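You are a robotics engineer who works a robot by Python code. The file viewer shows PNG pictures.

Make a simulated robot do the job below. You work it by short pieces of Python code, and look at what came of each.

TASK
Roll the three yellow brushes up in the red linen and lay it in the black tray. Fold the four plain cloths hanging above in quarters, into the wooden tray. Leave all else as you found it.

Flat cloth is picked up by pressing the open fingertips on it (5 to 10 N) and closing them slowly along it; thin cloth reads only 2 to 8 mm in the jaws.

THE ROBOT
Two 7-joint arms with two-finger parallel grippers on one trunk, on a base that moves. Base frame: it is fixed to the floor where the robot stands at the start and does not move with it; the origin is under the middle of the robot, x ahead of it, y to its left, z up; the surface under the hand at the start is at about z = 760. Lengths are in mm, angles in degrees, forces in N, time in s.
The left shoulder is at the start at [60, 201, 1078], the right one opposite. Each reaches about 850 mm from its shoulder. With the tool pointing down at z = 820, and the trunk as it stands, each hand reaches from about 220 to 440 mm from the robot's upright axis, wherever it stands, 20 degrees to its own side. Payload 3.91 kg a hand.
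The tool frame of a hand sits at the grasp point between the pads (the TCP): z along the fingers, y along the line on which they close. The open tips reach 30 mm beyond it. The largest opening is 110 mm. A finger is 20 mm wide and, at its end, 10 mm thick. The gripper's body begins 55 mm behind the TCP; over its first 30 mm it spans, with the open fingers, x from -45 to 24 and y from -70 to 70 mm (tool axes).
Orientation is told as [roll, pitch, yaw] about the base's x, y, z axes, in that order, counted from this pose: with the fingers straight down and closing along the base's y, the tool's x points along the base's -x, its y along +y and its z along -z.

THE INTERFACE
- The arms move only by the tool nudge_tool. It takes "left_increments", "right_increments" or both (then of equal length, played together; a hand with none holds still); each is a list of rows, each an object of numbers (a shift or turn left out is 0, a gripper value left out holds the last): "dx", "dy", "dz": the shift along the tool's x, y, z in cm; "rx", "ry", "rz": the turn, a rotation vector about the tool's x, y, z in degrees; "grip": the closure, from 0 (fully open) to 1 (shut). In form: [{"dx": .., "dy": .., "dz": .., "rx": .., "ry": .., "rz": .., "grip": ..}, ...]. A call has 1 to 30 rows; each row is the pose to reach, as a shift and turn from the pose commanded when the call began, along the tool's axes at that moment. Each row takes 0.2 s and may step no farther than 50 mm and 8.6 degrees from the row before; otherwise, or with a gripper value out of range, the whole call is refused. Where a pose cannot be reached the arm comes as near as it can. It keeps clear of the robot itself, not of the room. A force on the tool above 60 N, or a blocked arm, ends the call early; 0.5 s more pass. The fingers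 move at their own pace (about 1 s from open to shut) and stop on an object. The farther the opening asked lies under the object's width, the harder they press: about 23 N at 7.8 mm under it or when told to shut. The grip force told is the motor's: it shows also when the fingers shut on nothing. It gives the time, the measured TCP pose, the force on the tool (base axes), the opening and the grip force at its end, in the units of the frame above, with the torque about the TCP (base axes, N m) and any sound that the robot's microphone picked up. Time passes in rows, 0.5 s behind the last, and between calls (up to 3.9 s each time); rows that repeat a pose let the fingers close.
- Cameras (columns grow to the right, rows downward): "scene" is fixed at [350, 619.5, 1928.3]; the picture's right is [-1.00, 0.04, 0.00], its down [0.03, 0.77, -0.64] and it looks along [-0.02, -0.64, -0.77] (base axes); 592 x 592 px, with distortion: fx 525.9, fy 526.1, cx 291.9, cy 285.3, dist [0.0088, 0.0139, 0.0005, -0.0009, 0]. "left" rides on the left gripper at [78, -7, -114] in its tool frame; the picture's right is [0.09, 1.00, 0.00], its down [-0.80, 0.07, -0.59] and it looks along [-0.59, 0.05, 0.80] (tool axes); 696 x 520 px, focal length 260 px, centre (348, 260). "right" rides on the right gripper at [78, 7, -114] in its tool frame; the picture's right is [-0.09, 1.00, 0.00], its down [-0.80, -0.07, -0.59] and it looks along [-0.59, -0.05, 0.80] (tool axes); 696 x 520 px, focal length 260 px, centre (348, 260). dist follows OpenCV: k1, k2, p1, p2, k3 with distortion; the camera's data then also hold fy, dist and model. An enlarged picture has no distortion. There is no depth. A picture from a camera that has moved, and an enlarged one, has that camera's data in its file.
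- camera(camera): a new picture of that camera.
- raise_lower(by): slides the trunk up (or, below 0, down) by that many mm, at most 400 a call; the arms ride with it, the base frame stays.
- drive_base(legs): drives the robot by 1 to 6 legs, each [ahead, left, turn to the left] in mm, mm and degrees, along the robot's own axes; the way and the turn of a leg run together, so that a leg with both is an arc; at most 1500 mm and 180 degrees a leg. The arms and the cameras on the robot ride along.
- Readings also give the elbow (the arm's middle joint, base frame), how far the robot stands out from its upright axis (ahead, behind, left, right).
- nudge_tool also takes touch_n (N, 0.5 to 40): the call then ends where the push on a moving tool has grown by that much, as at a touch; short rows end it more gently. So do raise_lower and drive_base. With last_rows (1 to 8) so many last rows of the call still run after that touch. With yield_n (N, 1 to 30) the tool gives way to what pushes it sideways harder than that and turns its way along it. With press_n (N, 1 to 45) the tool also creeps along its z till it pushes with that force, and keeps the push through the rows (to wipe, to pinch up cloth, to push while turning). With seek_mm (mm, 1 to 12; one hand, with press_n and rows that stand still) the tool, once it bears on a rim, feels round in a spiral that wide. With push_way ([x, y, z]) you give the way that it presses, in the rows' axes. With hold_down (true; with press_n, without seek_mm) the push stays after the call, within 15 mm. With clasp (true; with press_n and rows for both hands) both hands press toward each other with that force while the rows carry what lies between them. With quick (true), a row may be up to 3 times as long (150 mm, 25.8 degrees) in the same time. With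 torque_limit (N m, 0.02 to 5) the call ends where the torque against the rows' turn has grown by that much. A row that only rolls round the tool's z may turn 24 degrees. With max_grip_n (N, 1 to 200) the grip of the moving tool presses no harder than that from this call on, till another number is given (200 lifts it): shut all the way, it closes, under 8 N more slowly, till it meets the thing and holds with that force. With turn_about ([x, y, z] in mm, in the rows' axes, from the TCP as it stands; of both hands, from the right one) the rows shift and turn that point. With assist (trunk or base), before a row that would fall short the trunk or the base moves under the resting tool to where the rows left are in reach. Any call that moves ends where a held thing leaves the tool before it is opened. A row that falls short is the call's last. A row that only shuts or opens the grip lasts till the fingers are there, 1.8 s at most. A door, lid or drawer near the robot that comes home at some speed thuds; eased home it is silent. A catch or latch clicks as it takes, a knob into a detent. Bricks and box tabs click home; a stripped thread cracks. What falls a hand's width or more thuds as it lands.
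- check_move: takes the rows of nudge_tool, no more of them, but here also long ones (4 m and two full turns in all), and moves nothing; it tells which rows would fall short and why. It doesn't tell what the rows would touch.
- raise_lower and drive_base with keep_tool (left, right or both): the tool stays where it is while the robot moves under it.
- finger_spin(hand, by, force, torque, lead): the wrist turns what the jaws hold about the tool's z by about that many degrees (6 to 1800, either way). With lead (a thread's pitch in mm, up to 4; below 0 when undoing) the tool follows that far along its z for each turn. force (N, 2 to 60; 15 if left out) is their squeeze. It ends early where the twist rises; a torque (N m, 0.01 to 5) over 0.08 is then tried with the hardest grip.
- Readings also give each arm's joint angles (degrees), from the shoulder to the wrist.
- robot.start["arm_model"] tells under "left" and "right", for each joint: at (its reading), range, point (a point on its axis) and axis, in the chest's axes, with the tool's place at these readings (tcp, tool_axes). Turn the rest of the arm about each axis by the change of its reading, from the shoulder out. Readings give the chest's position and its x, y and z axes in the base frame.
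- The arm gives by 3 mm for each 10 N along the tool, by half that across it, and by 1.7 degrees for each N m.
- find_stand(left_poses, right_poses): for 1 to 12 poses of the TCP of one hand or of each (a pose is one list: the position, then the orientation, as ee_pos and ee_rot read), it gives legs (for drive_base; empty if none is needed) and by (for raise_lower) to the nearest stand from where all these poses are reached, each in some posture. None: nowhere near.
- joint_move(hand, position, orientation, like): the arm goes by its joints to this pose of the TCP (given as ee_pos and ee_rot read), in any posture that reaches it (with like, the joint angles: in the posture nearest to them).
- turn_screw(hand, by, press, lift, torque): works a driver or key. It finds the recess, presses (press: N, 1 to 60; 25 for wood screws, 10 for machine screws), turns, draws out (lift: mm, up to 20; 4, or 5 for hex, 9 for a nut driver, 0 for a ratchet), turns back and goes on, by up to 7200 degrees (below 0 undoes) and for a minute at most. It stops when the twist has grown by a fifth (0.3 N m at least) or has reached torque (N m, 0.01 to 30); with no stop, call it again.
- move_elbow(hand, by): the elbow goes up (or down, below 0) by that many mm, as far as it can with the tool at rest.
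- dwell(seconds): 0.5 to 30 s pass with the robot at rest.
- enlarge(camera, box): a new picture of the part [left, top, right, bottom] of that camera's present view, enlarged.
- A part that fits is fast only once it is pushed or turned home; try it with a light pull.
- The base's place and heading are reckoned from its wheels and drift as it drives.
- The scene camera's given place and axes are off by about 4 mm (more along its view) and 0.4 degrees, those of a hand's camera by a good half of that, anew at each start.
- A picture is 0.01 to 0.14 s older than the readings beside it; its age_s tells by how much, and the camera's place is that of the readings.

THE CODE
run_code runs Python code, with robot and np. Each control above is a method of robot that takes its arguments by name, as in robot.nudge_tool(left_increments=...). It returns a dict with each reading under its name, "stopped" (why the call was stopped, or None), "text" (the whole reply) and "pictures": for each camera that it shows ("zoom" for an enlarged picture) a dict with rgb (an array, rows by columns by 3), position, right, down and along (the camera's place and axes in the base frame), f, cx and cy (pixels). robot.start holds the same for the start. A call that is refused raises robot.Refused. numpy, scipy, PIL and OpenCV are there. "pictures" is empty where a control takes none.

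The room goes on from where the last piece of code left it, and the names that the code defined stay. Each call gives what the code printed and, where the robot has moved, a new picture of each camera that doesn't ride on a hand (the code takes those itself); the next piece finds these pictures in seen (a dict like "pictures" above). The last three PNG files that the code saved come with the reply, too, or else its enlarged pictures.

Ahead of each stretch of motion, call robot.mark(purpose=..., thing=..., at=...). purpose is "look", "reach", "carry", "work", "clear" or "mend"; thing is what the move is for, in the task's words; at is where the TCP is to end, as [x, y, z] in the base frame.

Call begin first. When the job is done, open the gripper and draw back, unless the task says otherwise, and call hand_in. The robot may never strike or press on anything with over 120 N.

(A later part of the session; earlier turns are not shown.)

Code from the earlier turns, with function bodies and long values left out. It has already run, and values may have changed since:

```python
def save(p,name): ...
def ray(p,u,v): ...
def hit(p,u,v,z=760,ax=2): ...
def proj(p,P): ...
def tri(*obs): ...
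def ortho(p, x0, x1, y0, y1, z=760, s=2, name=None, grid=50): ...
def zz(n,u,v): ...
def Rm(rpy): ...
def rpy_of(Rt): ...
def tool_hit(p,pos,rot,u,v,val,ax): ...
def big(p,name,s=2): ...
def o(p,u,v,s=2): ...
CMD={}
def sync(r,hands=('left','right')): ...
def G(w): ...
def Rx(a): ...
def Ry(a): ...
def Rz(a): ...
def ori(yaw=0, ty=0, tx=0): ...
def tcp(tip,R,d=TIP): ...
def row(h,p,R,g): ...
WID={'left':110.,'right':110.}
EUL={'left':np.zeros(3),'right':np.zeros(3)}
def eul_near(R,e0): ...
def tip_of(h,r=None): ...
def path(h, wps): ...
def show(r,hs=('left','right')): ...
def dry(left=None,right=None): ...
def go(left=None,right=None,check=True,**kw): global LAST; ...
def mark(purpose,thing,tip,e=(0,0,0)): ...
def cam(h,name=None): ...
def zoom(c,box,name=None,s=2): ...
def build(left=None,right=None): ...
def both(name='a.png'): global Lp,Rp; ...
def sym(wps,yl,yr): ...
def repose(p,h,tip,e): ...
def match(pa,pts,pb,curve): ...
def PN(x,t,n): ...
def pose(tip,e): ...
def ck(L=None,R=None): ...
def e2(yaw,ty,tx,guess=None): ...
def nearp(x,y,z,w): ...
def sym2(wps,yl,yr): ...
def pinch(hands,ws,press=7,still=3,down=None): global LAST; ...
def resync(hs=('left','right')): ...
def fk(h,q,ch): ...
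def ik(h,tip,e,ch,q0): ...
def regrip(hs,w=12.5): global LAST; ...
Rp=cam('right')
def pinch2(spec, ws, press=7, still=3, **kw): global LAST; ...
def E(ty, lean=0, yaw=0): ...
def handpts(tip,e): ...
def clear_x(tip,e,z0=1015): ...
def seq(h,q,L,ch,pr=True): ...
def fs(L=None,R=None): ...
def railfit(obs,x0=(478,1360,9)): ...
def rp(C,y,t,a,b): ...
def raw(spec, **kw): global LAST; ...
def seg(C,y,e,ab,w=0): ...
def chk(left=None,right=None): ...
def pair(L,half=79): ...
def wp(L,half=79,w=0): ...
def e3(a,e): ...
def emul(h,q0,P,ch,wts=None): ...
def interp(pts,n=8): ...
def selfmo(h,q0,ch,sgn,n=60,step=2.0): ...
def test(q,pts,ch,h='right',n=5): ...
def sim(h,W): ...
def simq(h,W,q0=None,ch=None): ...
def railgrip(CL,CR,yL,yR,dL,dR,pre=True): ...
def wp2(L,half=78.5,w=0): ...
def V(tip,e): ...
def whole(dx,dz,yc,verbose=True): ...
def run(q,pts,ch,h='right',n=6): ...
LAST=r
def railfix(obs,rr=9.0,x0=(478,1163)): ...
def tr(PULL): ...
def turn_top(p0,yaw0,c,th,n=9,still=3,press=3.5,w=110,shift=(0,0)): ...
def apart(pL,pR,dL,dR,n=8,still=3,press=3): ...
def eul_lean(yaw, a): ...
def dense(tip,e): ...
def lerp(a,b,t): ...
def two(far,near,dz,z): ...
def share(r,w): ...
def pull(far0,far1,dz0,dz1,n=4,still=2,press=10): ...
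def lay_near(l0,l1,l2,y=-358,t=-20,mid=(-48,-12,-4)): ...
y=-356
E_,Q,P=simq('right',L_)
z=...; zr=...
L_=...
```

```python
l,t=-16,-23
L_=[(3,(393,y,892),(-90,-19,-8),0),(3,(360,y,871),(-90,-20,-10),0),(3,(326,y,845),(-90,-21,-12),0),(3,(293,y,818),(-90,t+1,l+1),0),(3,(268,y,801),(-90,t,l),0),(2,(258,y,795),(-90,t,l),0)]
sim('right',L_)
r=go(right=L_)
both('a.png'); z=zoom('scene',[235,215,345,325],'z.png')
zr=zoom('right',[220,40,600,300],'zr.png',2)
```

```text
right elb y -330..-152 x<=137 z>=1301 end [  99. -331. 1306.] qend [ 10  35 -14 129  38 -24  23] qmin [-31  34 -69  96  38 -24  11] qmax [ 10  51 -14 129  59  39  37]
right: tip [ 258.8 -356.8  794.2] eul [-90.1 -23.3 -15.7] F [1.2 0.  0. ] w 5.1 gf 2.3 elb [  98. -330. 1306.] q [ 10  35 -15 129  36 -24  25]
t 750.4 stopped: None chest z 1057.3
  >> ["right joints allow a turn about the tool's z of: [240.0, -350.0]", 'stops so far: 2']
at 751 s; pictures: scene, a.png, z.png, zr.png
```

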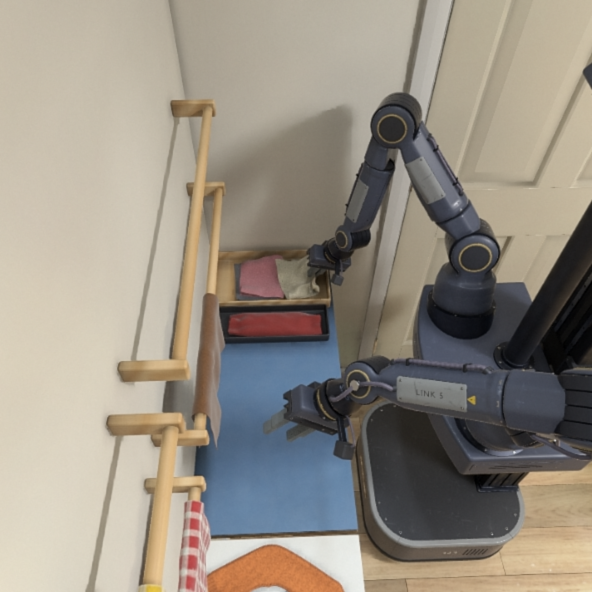

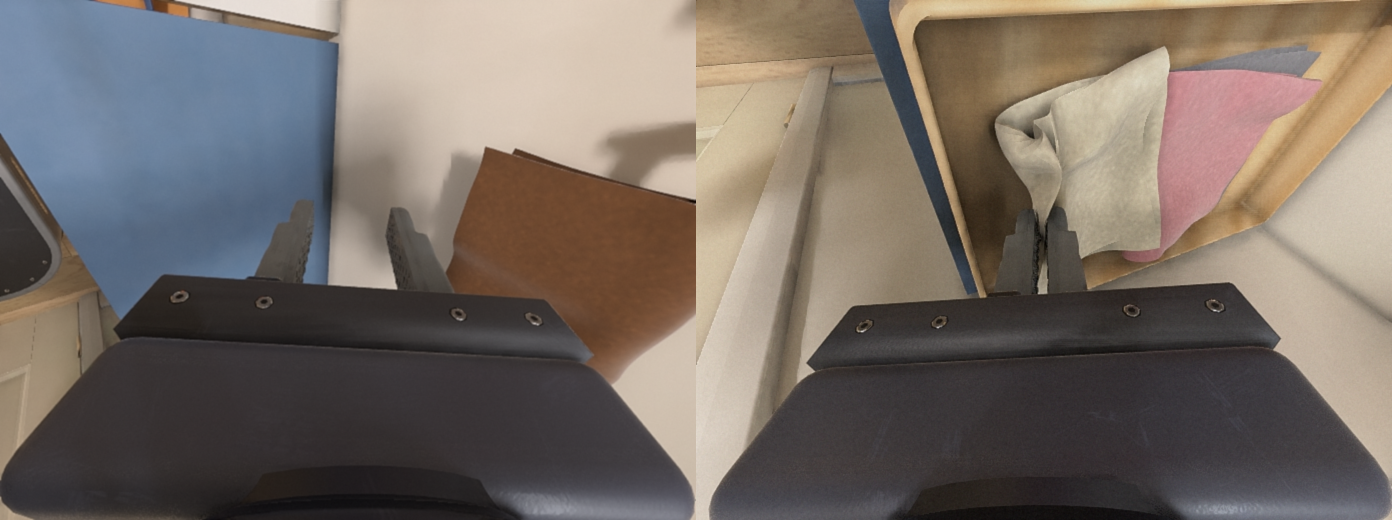

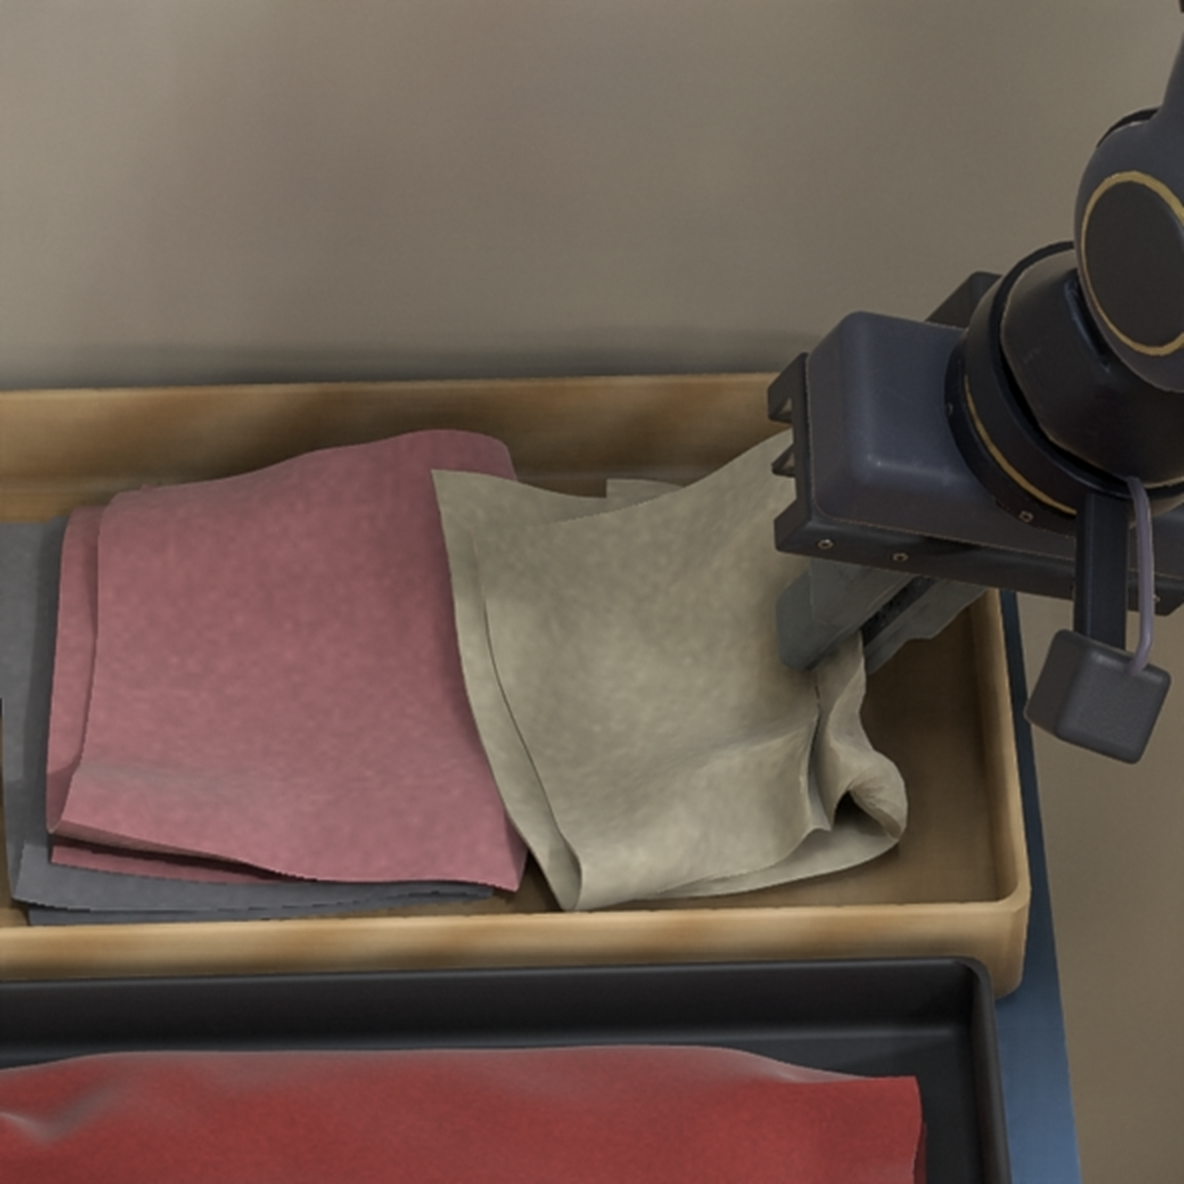

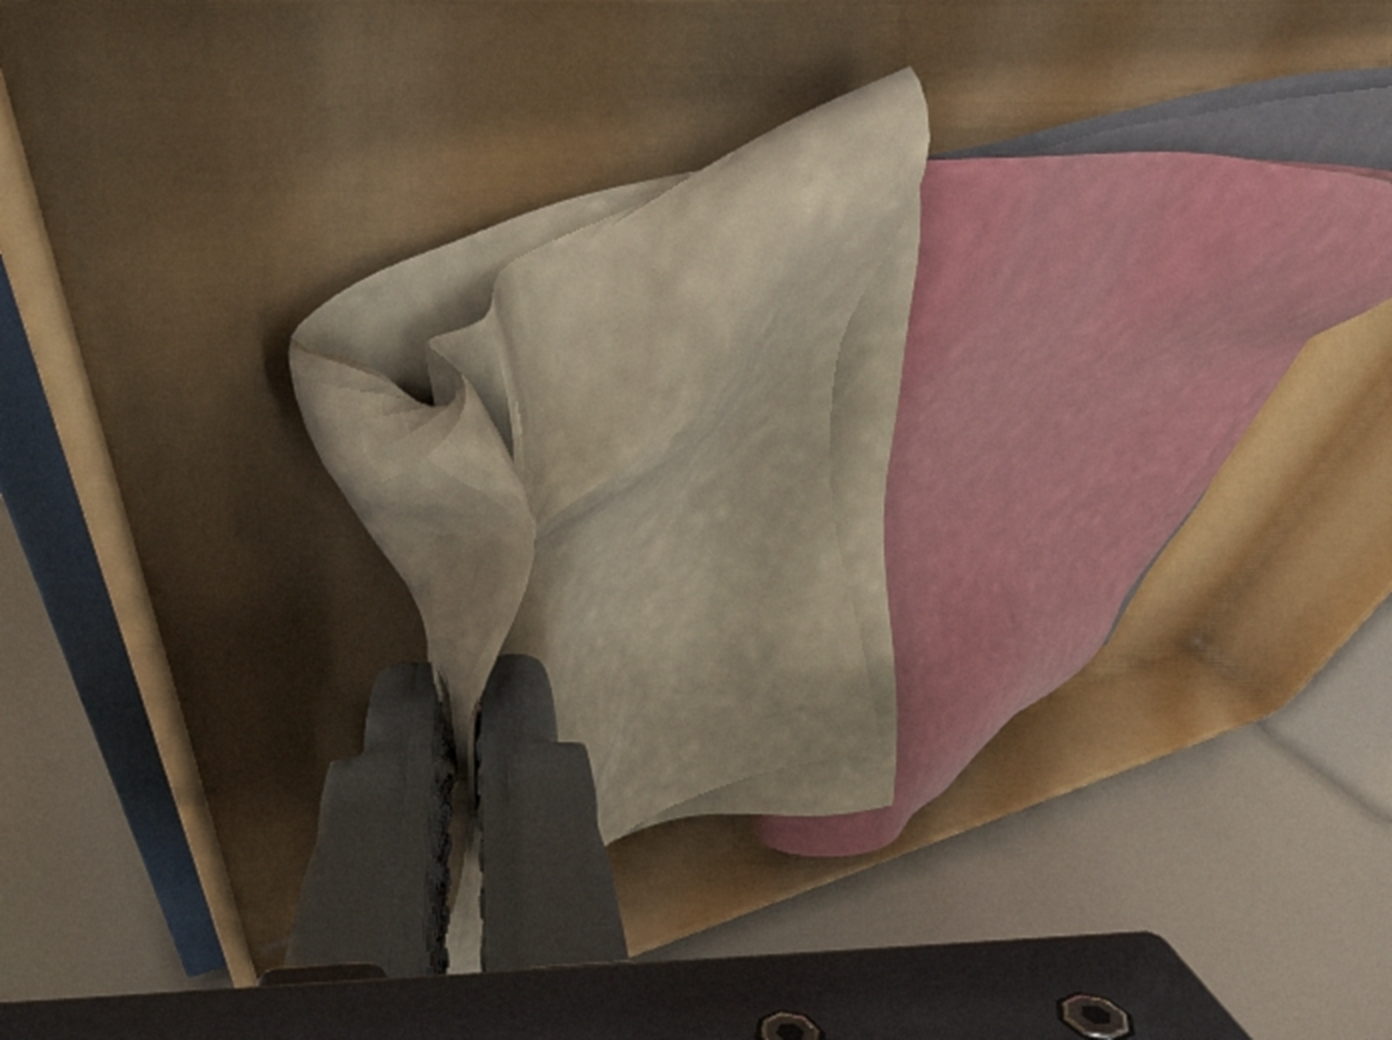

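```python
import inspect
print(CMD,EUL,WID)
both('a.png')
zoom('scene',[205,225,335,335],'z.png')
```

```text
{'left': [array([ 345.7,  215. , 1043. ]), array([[-0. ,  0.8,  0.6],
       [ 1. ,  0. ,  0. ],
       [-0. ,  0.6, -0.8]]), 0.6], 'right': [array([ 246.3, -348.4,  821.5]), array([[-0. ,  0.9,  0.4],
       [ 1. ,  0.1, -0.3],
       [-0.3,  0.4, -0.9]]), 1.0]} {'left': array([-90., -40.,   0.]), 'right': array([-90., -23., -16.])} {'left': np.float64(44.0), 'right': np.float64(0.0)}
at 751 s; pictures: a.png, z.png
```

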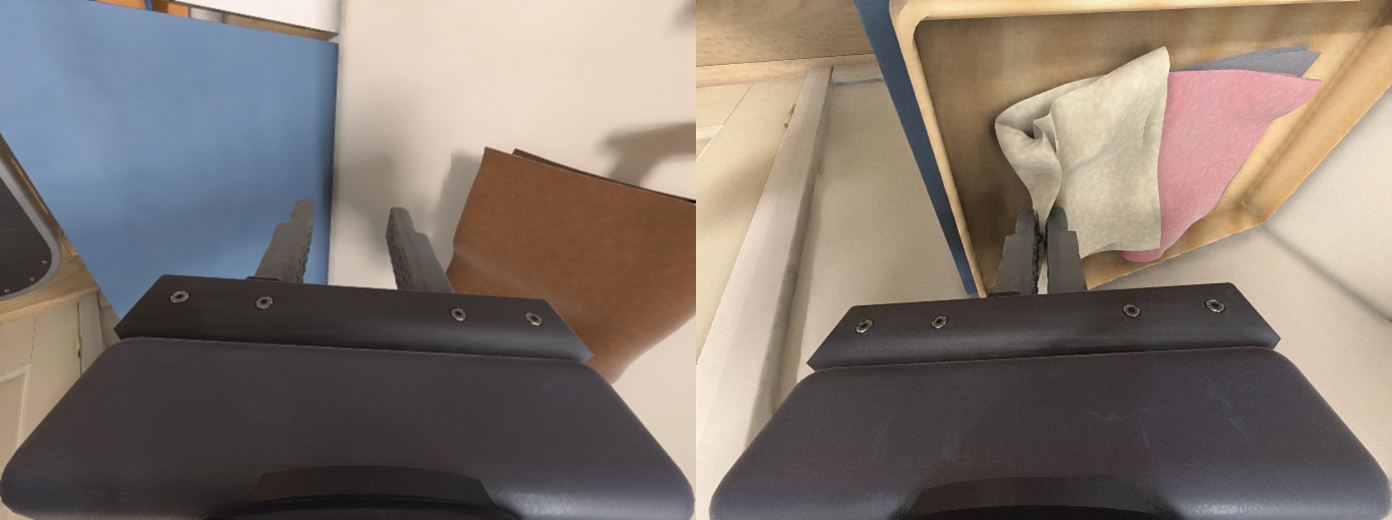

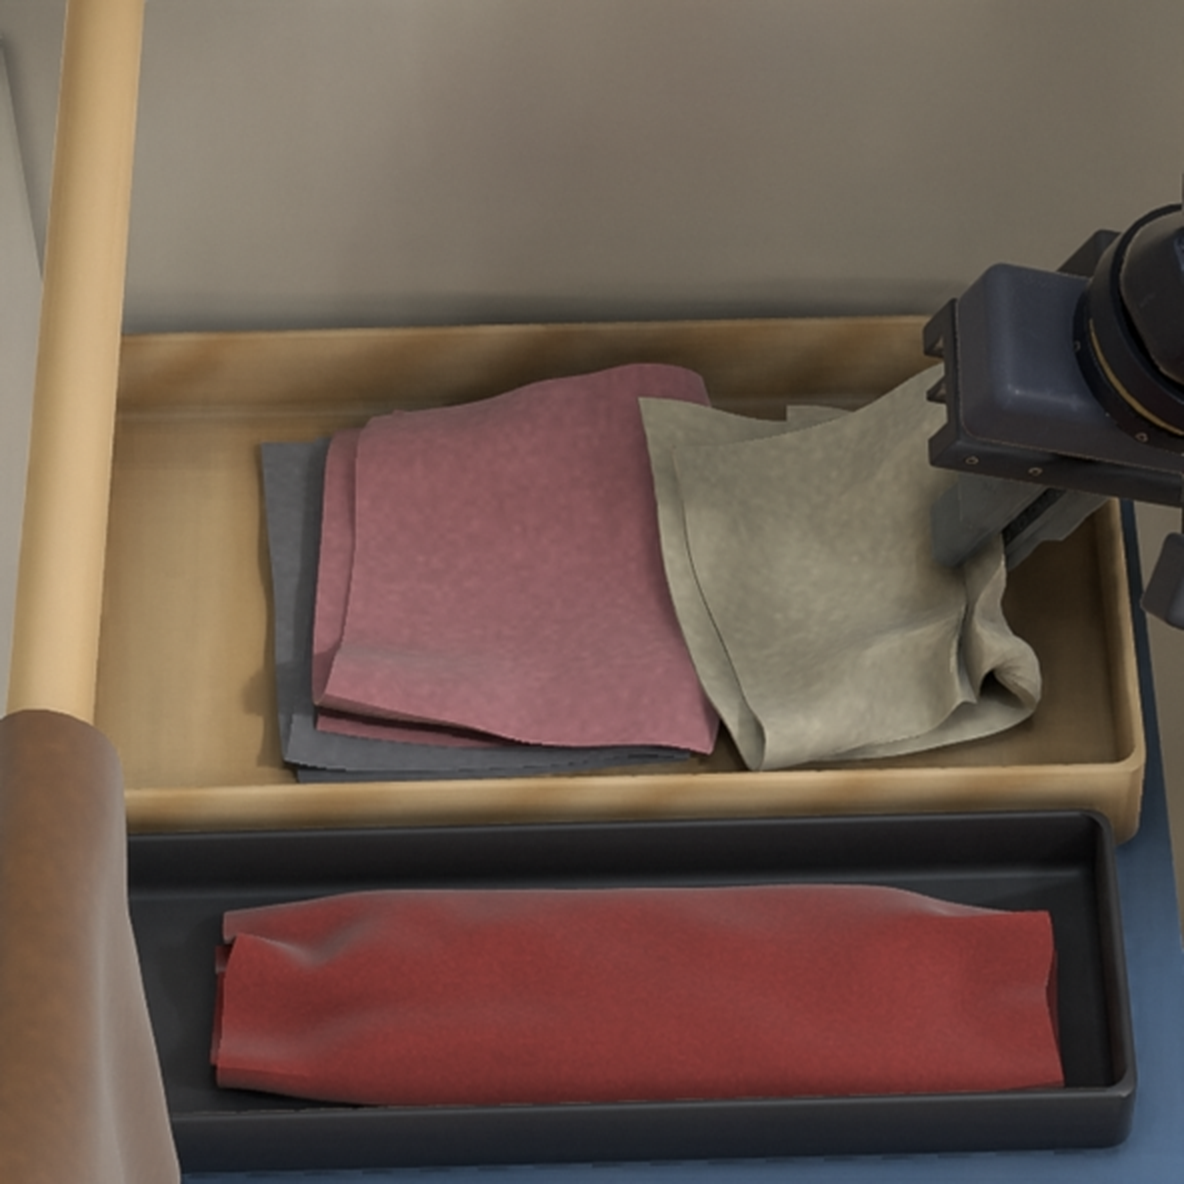

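```python
z=zoom('right',[270,20,520,280],'z.png')
ortho(Rp,200,480,-470,-260,z=778,s=4,name='o.png',grid=20)
```

```text
at 751 s; pictures: z.png, o.png
```

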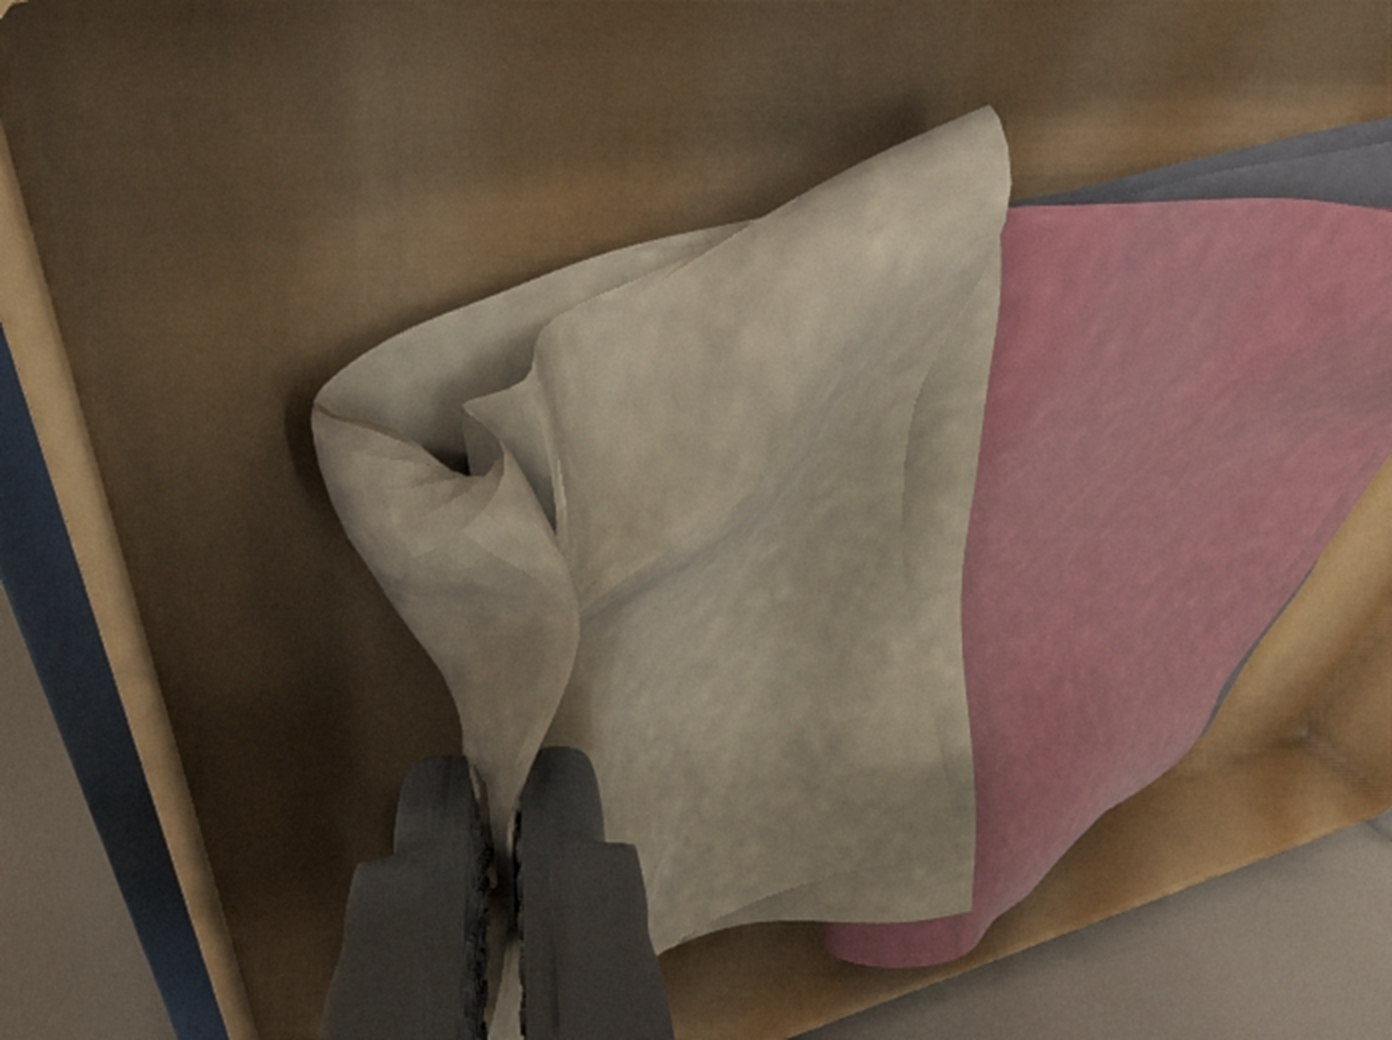

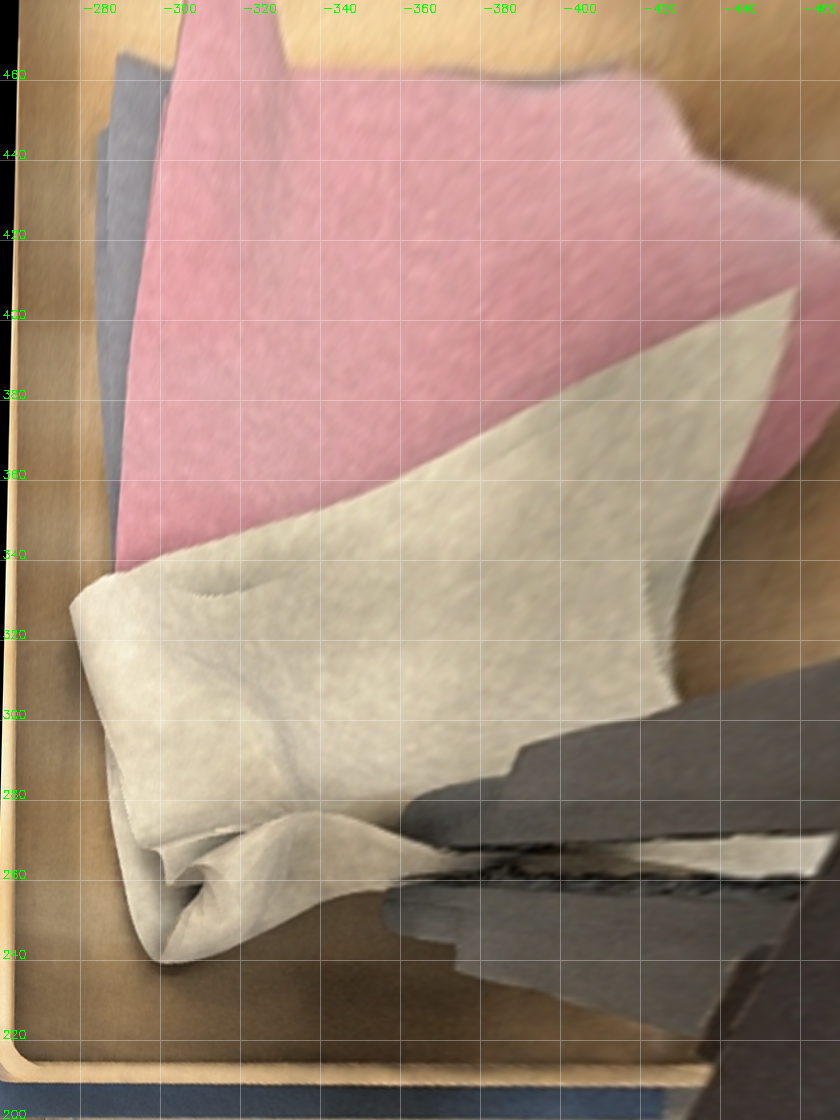

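```python
z=zoom('scene',[265,250,335,320],'z.png')
print(z['rgb'].shape)
```

```text
(592, 592, 3)
at 751 s; pictures: z.png
```

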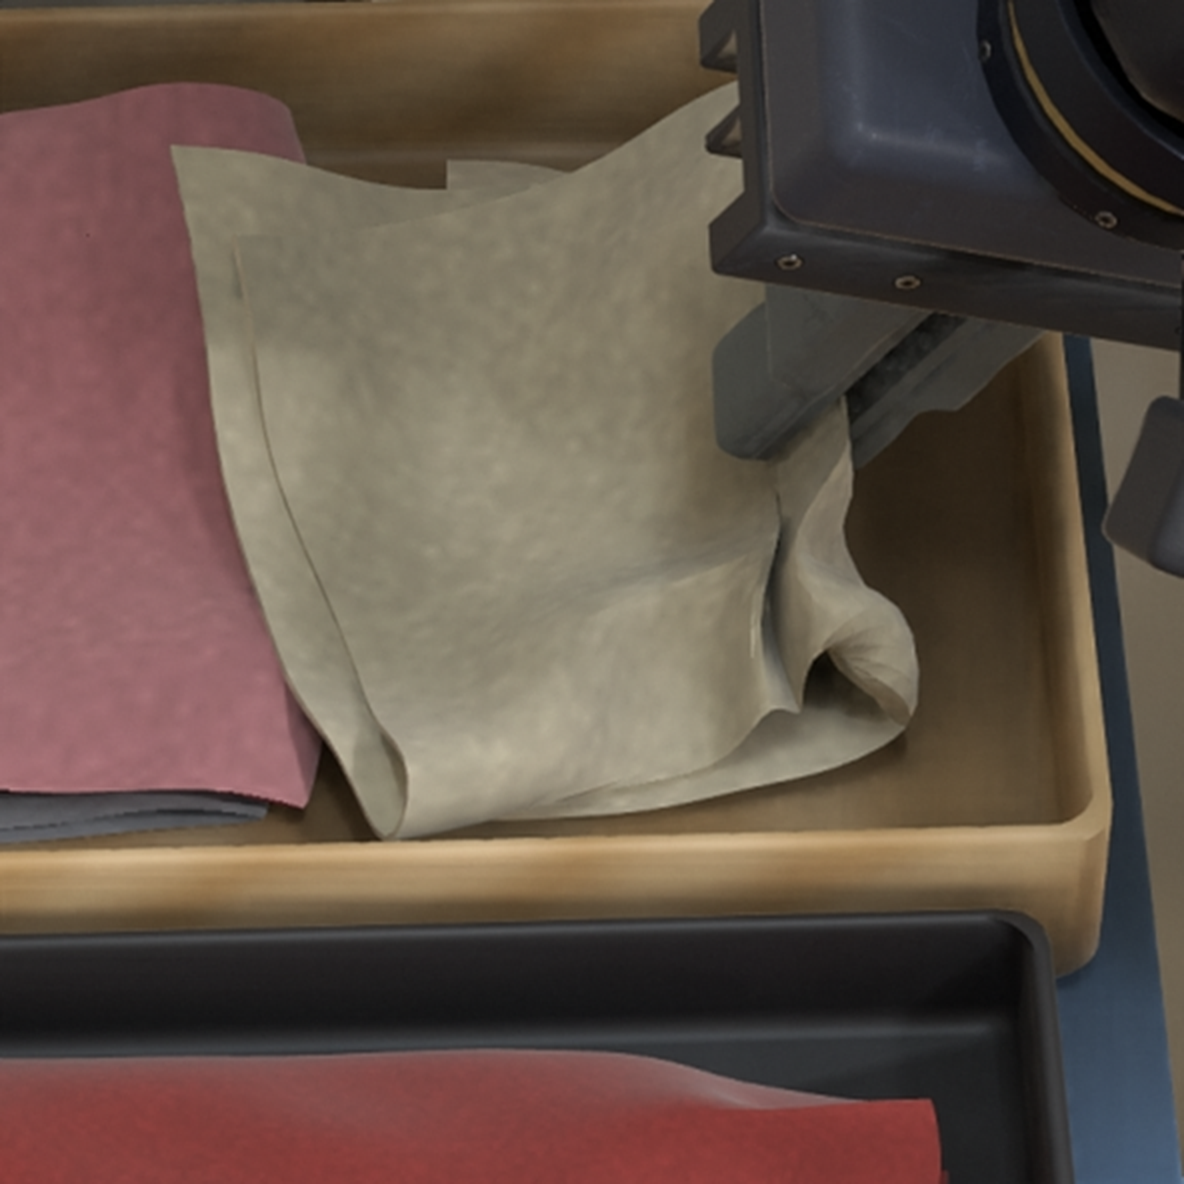

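```python
zs=z
zr=zoom('right',[270,20,520,280])
print(zr['rgb'].shape)
print('A',tri(o(zs,172,145),o(zr,972,910)))
print('F',tri(o(zs,390,838),o(zr,990,105)))
print('bulge',tri(o(zs,908,722),o(zr,313,405)))
print('spike',tri(o(zs,798,712),o(zr,464,404)))
print('B',hit(zs,235/2,240/2,797))
for zz in (770,775,780): print('under',hit(zs,447/2,160/2,zz))
print('pink edge',hit(zs,305/2,808/2,783),hit(zs,300/2,160/2,790))
print(LAST['text'])
```

```text
(520, 696, 3)
A (array([ 360.5, -409.4,  809.2]), [1.8, 1.8])
F (array([ 326.3, -278.1,  782.8]), [2.2, 2.2])
bulge (array([ 239.6, -297.7,  785.5]), [2.1, 2.1])
spike (array([ 257.8, -301.2,  784.2]), [2.1, 2.1])
B [ 349.6 -400.4  797. ]
under [ 311.8 -442.3  770. ]
under [ 312.  -437.7  775. ]
under [ 312.2 -433.1  780. ]
pink edge [ 340.8 -287.2  783. ] [ 338.  -424.9  790. ]
time_s: 750.4
left_ee_pos: [344.7, 213.3, 1040.9]
left_ee_rot: [39.9, 0.8, -90.1]
left_wrist_force: [0.0, 0.0, 0.1]
left_ft_torque: [0.02, 0.0, 0.0]
left_width: 43.5
left_grasp_force: 0.1
left_joint angles: [29.5, 13.4, 41.2, 118.3, -73.3, 31.1, -30.5]
left_elbow: [-23.0, 349.0, 1353.0]
right_ee_pos: [246.9, -349.3, 820.7]
right_ee_rot: [23.3, -15.7, -90.1]
right_wrist_force: [1.2, 0.0, 0.0]
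right_ft_torque: [0.01, 0.13, -0.03]
right_width: 5.1
right_grasp_force: 2.3
right_joint angles: [10.2, 34.9, -14.6, 129.4, 36.1, -23.5, 24.6]
right_elbow: [98.0, -330.0, 1306.0]
right joints allow a turn about the tool's z of: [240.0, -350.0]
trunk travel left (down, up): [-502.0, 88.0]
robot x, y, heading: [-147.9, -0.9, -0.1]
stands out: [540.0, 290.0, 420.0, 400.0]
chest position: [-149.8, -1.3, 1057.3]
chest axes: [[1.0, -0.0021, -0.0016], [0.0021, 1.0, 0.0001], [0.0016, -0.0001, 1.0]]
stops so far: 2
at 751 s; pictures: 1263_zoom.png
```

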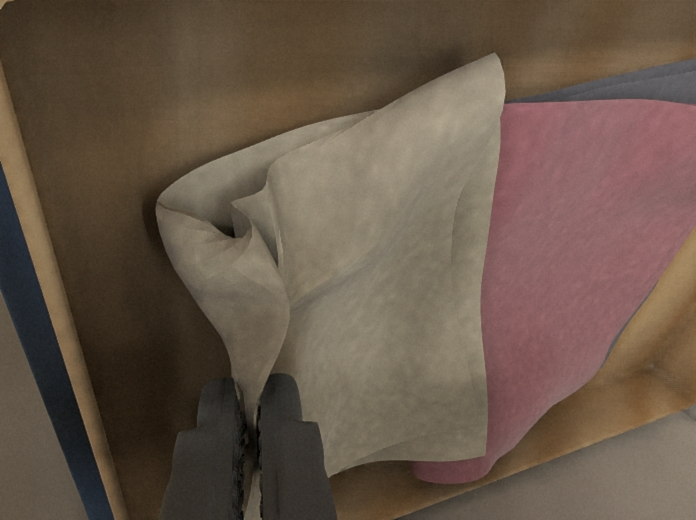

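```python
y=-356
for tx in (-16,-10,-5,0):
  for tl in (-23,-15,-30):
    W=[(5,(330,y,880),(-90,-20,-12),0),(4,(400,y,905),(-90,-18,-6),0),(4,(385,y,860),(-90,-20,-6),0),(4,(335,y,818),(-90,tl,tx),0),(4,(285,y,790),(-90,tl,tx),0),(3,(258,y,780),(-90,tl,tx),0)]
    print(tx,tl,end=' '); sim('right',W)
```

```text
-16 -23 right elb y -311..-95 x<=180 z>=1226 end [ 181.  -95. 1226.] qend [-30  69 -68 129 133  35 -44] qmin [-37  32 -77  94  44 -19 -44] qmax [  4  69 -20 129 133  45  31]
-16 -15 right elb y -311..-106 x<=166 z>=1259 end [ 166. -136. 1266.] qend [-28  59 -61 124 114  17 -32] qmin [-37  32 -77  94  44 -19 -32] qmax [  4  62 -20 128 114  45  31]
-16 -30 right elb y -311..-98 x<=192 z>=1208 end [ 192.  -98. 1208.] qend [-28  72 -68 132 145  46 -55] qmin [-37  32 -77  94  44 -19 -55] qmax [  4  72 -20 132 145  46  31]
-10 -23 right elb y -311..-119 x<=174 z>=1261 end [ 175. -160. 1262.] qend [-23  59 -62 127 128  32 -48] qmin [-37  32 -77  94  44 -19 -48] qmax [  4  59 -20 128 128  45  31]
-10 -15 right elb y -311..-119 x<=163 z>=1267 end [ 154. -200. 1290.] qend [-19  50 -53 122 105  14 -29] qmin [-37  32 -77  94  44 -19 -29] qmax [  4  59 -20 128 105  45  31]
-10 -30 right elb y -311..-119 x<=187 z>=1243 end [ 187. -160. 1244.] qend [-21  62 -63 131 139  44 -59] qmin [-37  32 -77  94  44 -19 -59] qmax [  4  62 -20 131 139  45  31]
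-5 -23 right elb y -311..-119 x<=165 z>=1277 end [ 165. -203. 1277.] qend [-16  52 -58 126 120  30 -46] qmin [-37  32 -77  94  44 -19 -46] qmax [  4  57 -20 128 120  45  31]
-5 -15 right elb y -311..-119 x<=164 z>=1271 end [ 153. -215. 1290.] qend [-16  49 -53 121  92  19 -19] qmin [-37  32 -77  94  44 -19 -19] qmax [  4  57 -20 128  92  45  31]
-5 -30 right elb y -311..-119 x<=177 z>=1262 end [ 177. -206. 1263.] qend [-14  55 -58 129 133  42 -59] qmin [-37  32 -77  94  44 -19 -59] qmax [  4  58 -20 129 133  45  31]
0 -23 right elb y -311..-119 x<=157 z>=1277 end [ 157. -237. 1285.] qend [-11  48 -54 124 111  30 -41] qmin [-37  32 -77  94  44 -19 -41] qmax [  4  57 -20 128 111  45  31]
0 -15 right elb y -311..-119 x<=166 z>=1273 end [ 156. -223. 1286.] qend [-14  49 -55 119  86  26 -14] qmin [-37  32 -77  94  44 -19 -14] qmax [  4  57 -20 128  86  45  31]
0 -30 right elb y -311..-119 x<=166 z>=1272 end [ 166. -242. 1273.] qend [ -8  50 -54 128 125  40 -56] qmin [-37  32 -77  94  44 -19 -56] qmax [  4  58 -20 128 125  45  31]
at 751 s; pictures: none, as the robot has not moved
```

```python
W=[(5,(330,y,880),(-90,-20,-12),0),(4,(400,y,905),(-90,-18,-6),0),(4,(385,y,860),(-90,-20,-6),0),(4,(335,y,818),(-90,-20,-5),0),(4,(285,y,790),(-90,-20,-5),0),(3,(258,y,780),(-90,-20,-5),0)]
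E_,Q,P=simq('right',W)
for e,q,p in zip(E_,Q,P): print(p[:6].round(),e.round(),q.round())
print(fk('right',np.array(LAST['right_joint angles']),np.array(LAST['chest position']))[0])
```

```text
[ 267. -356.  810.  -90.  -23.  -16.] [  93. -311. 1319.] [  4.  33. -20. 128.  44. -19.  19.]
[ 280. -356.  829.  -90.  -22.  -15.] [  88. -282. 1333.] [ -7.  32. -30. 125.  55. -11.  11.]
[ 296. -356.  849.  -90.  -21.  -14.] [  97. -213. 1338.] [-25.  38. -52. 121.  69.   4.   3.]
[ 313. -356.  867.  -90.  -21.  -13.] [ 113. -144. 1320.] [-35.  48. -69. 117.  70.  20.   9.]
[ 330. -356.  880.  -90.  -20.  -12.] [ 118. -126. 1311.] [-37.  51. -74. 113.  65.  27.  16.]
[ 350. -356.  889.  -90.  -19.  -10.] [ 127. -119. 1301.] [-37.  54. -76. 108.  62.  33.  21.]
[ 373. -356.  897.  -90.  -19.   -8.] [ 138. -119. 1291.] [-35.  56. -77. 102.  60.  39.  26.]
[ 392. -356.  903.  -90.  -18.   -7.] [ 147. -123. 1283.] [-33.  57. -77.  96.  59.  43.  30.]
[ 400. -356.  905.  -90.  -18.   -6.] [ 151. -125. 1280.] [-32.  57. -77.  94.  58.  45.  31.]
[ 399. -356.  900.  -90.  -18.   -6.] [ 152. -127. 1280.] [-31.  57. -76.  95.  59.  44.  30.]
[ 395. -356.  888.  -90.  -19.   -6.] [ 153. -131. 1279.] [-30.  57. -74.  96.  61.  41.  27.]
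[ 391. -356.  873.  -90.  -20.   -6.] [ 155. -137. 1279.] [-29.  57. -72.  98.  64.  38.  24.]
[ 385. -356.  860.  -90.  -20.   -6.] [ 157. -142. 1278.] [-28.  57. -69. 100.  66.  35.  21.]
[ 376. -356.  849.  -90.  -20.   -6.] [ 158. -149. 1279.] [-27.  56. -67. 102.  68.  33.  18.]
[ 363. -356.  838.  -90.  -20.   -6.] [ 157. -158. 1282.] [-26.  55. -65. 105.  71.  31.  13.]
[ 349. -356.  827.  -90.  -20.   -5.] [ 156. -170. 1286.] [-24.  53. -62. 108.  74.  28.   8.]
[ 335. -356.  818.  -90.  -20.   -5.] [ 154. -182. 1289.] [-22.  52. -60. 110.  78.  25.   2.]
[ 322. -356.  810.  -90.  -20.   -5.] [ 152. -194. 1292.] [-20.  50. -57. 113.  82.  23.  -4.]
[ 309. -356.  802.  -90.  -20.   -5.] [ 150. -206. 1294.] [-18.  49. -55. 115.  88.  20. -12.]
[ 296. -356.  795.  -90.  -20.   -5.] [ 149. -215. 1295.] [-16.  48. -53. 118.  95.  19. -20.]
[ 285. -356.  790.  -90.  -20.   -5.] [ 151. -217. 1293.] [-16.  48. -53. 119. 101.  20. -28.]
[ 274. -356.  786.  -90.  -20.   -5.] [ 154. -215. 1290.] [-16.  49. -54. 121. 107.  22. -33.]
[ 264. -356.  782.  -90.  -20.   -5.] [ 157. -212. 1287.] [-16.  50. -55. 123. 111.  24. -37.]
[ 258. -356.  780.  -90.  -20.   -5.] [ 159. -210. 1284.] [-16.  50. -56. 124. 113.  25. -39.]
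[ 246.6 -348.9  822.2]
at 751 s; pictures: none, as the robot has not moved
```

```python
W=[(2,(268,y,801),(-90,-23,-16),0),(3,(293,y,818),(-90,-22,-15),0),(3,(326,y,845),(-90,-21,-12),0),(3,(360,y,871),(-90,-20,-10),0),(3,(393,y,892),(-90,-19,-8),0)]
E_,Q,P=simq('right',W)
for e,q,p in zip(E_,Q,P): print(p[:6].round(),e.round(),q.round())
print(robot.start['arm_model']['right'])
print(robot.check_move(**build(None,W)[1])['text'])
```

```text
[ 262. -356.  797.  -90.  -23.  -16.] [ 101. -324. 1308.] [  8.  35. -16. 129.  39. -22.  23.]
[ 268. -356.  801.  -90.  -23.  -16.] [ 100. -318. 1311.] [  6.  35. -18. 128.  41. -21.  22.]
[ 275. -356.  806.  -90.  -23.  -16.] [ 100. -310. 1314.] [  4.  35. -20. 126.  44. -19.  20.]
[ 284. -356.  811.  -90.  -22.  -15.] [ 101. -298. 1319.] [ -0.  35. -23. 125.  48. -15.  16.]
[ 293. -356.  818.  -90.  -22.  -15.] [ 103. -282. 1323.] [ -5.  35. -29. 123.  54. -11.  13.]
[ 303. -356.  826.  -90.  -22.  -14.] [ 106. -258. 1326.] [-12.  37. -36. 120.  60.  -5.   9.]
[ 315. -356.  836.  -90.  -21.  -13.] [ 113. -222. 1326.] [-20.  40. -48. 118.  65.   4.   8.]
[ 326. -356.  845.  -90.  -21.  -12.] [ 121. -189. 1320.] [-26.  44. -56. 115.  65.  12.  11.]
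[ 337. -356.  854.  -90.  -21.  -11.] [ 125. -170. 1315.] [-29.  47. -61. 112.  63.  18.  16.]
[ 349. -356.  863.  -90.  -20.  -11.] [ 129. -157. 1310.] [-31.  49. -65. 109.  61.  23.  20.]
[ 360. -356.  871.  -90.  -20.  -10.] [ 132. -148. 1305.] [-31.  51. -67. 106.  59.  27.  23.]
[ 373. -356.  879.  -90.  -20.   -9.] [ 136. -142. 1300.] [-32.  52. -69. 103.  57.  31.  27.]
[ 385. -356.  887.  -90.  -19.   -8.] [ 140. -139. 1295.] [-31.  54. -70. 100.  55.  35.  30.]
[ 393. -356.  892.  -90.  -19.   -8.] [ 143. -138. 1292.] [-31.  54. -71.  97.  55.  37.  31.]
{'at': [-31.13, 24.26, -3.93, 113.73, -20.36, 53.22, 41.21], 'range': [[-129.0, 129.0], [-84.0, 118.0], [-147.0, 147.0], [2.0, 152.0], [-164.0, 164.0], [-115.0, 115.0], [-172.0, 172.0]], 'point': [[58.6, -146.7, -150.9], [58.3, -201.9, 0.2], [93.9, -213.4, 94.5], [176.7, -240.3, 314.5], [237.1, -187.5, 255.0], [365.4, -75.4, 128.5], [365.6, -75.4, 58.5]], 'axis': [[0.0014, 0.3434, -0.9392], [-0.5175, 0.8039, 0.2931], [0.3503, -0.1135, 0.9298], [-0.4627, 0.8421, 0.2771], [0.6045, 0.5284, -0.5962], [-0.6594, 0.7518, -0.0023], [0.004, 0.0004, -1.0]], 'slides': [False, False, False, False, False, False, False], 'tcp': [366.2, -75.4, -76.5], 'tool_axes': [[-1.0, -0.0008, -0.004], [-0.0008, 1.0, 0.0004], [0.004, 0.0004, -1.0]]}
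every row is in reach
at 751 s; pictures: scene
```

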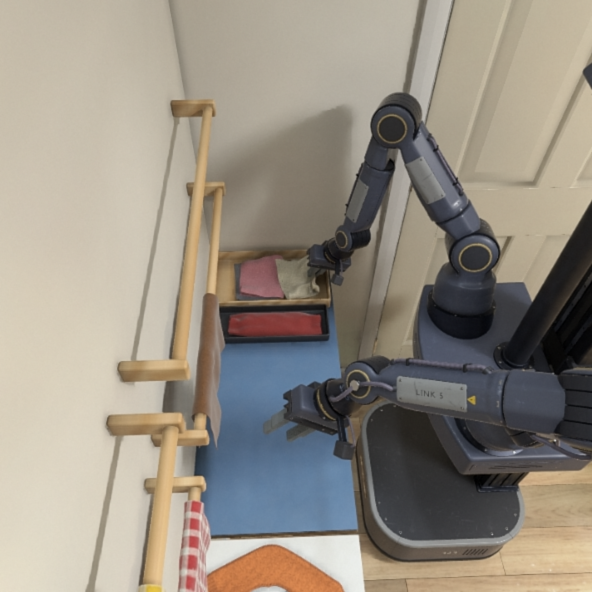

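```python
W=[(4,(293,y,820),(-90,-22,-15),0),(3,(326,y,850),(-90,-21,-12),0),(3,(365,y,882),(-90,-19,-8),0),(4,(408,y,910),(-90,-17,-3),0)]
sim('right',W)
mark('mend','cream cloth',(408,y,910),(-90,-17,-3))
r=go(right=W)
print(r['right_elbow'],r['right_joint angles'])
both('a.png'); zs=zoom('scene',[225,205,325,305],'z.png')
```

```text
right elb y -321..-142 x<=150 z>=1287 end [ 150. -149. 1287.] qend [-28  54 -72  90  53  47  35] qmin [-32  35 -72  90  40 -22   7] qmax [  7  54 -17 128  66  47  35]
right: tip [ 408.8 -356.8  909.7] eul [-89.9 -17.1  -3.1] F [ 1.1  0.  -0.3] w 5.1 gf 2.2 elb [ 146. -156. 1293.] q [-28  53 -70  90  50  46  36]
t 753.7 stopped: None chest z 1057.4
  >> ["right joints allow a turn about the tool's z of: [140.0, -280.0]", 'stops so far: 2']
[146.0, -156.0, 1293.0] [-27.7, 52.6, -70.4, 90.2, 50.1, 45.9, 36.4]
at 755 s; pictures: scene, a.png, z.png
```

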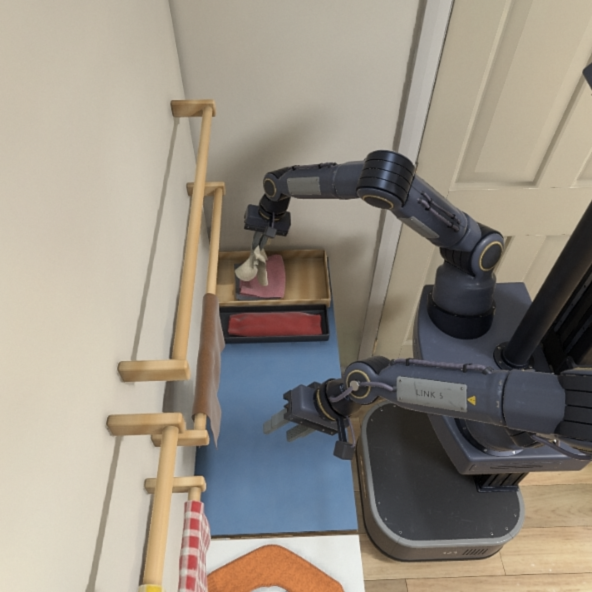

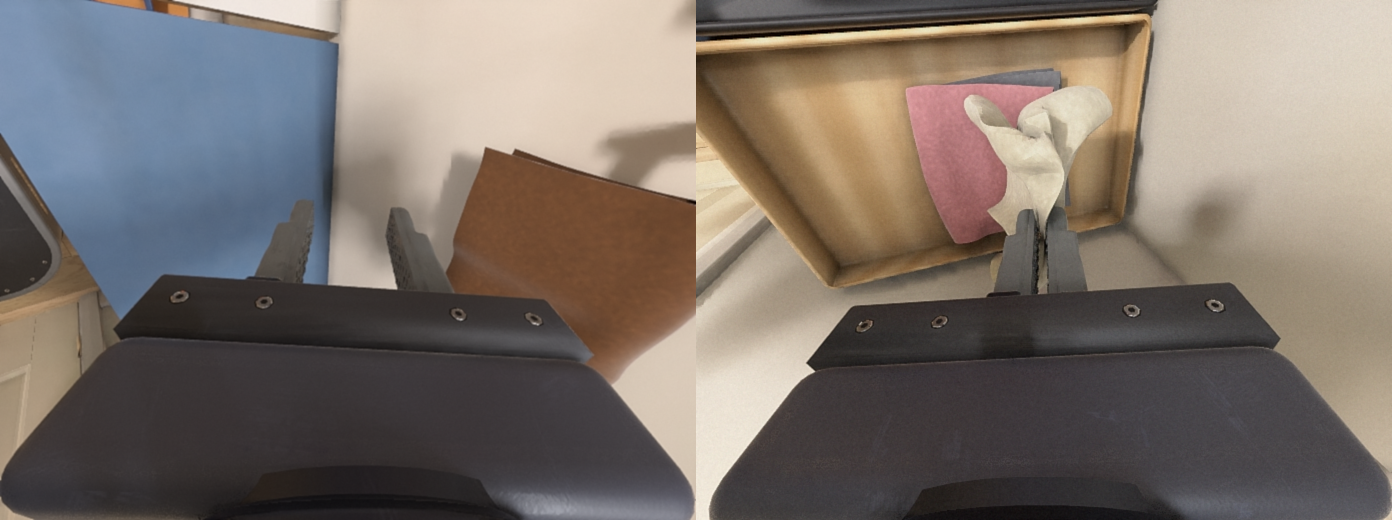

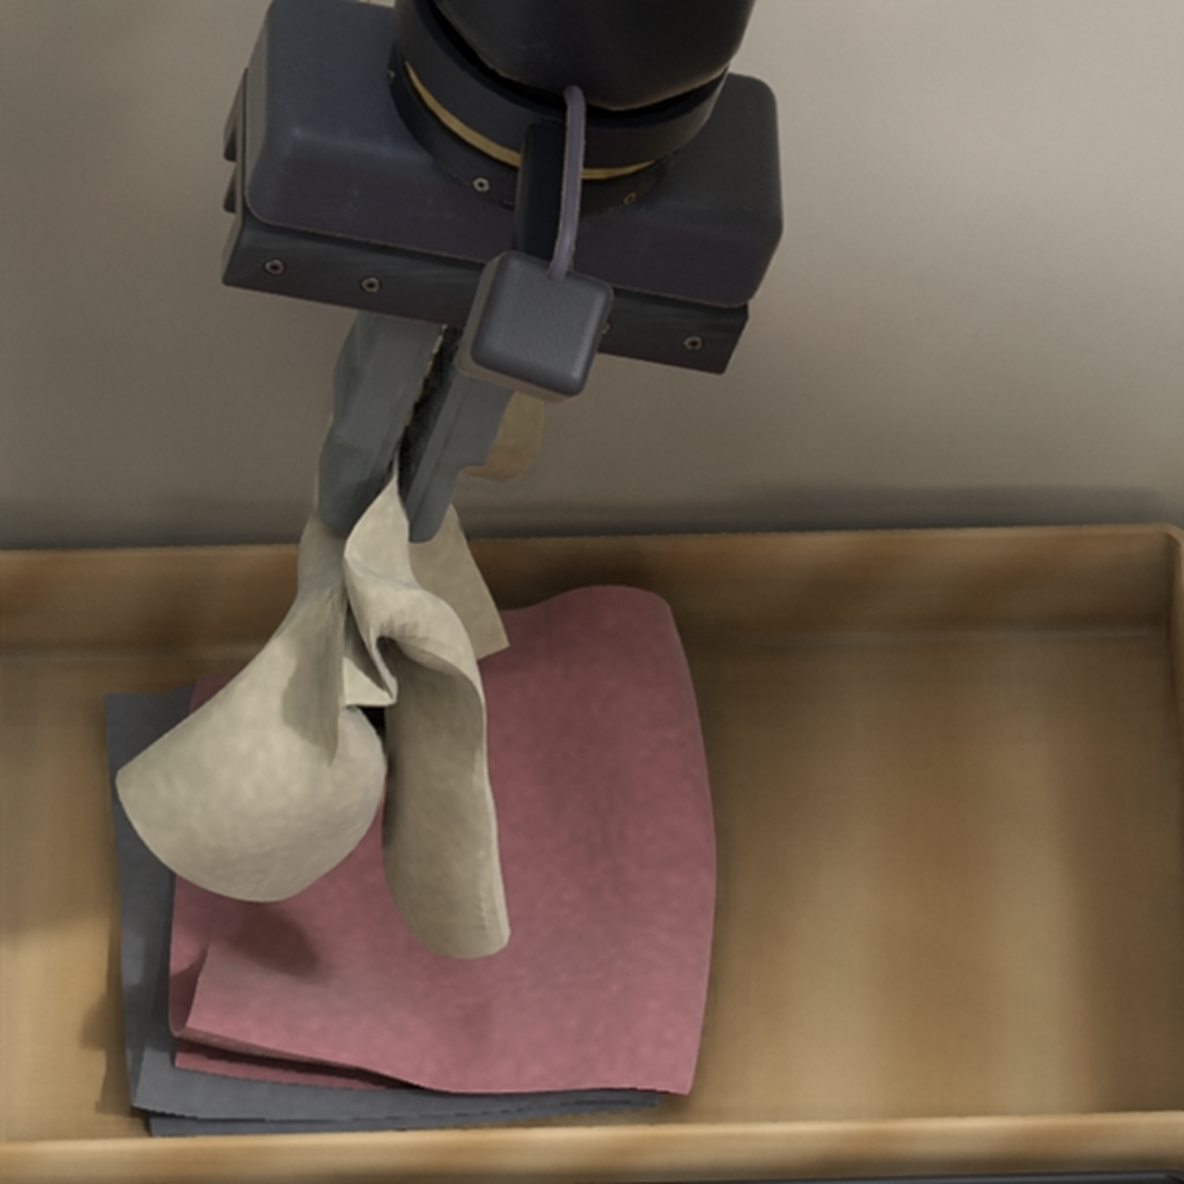

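```python
zr=zoom('right',[230,60,450,290],'z.png')
zs=zoom('scene',[228,232,288,292],'z2.png')
```

```text
at 755 s; pictures: z.png, z2.png
```

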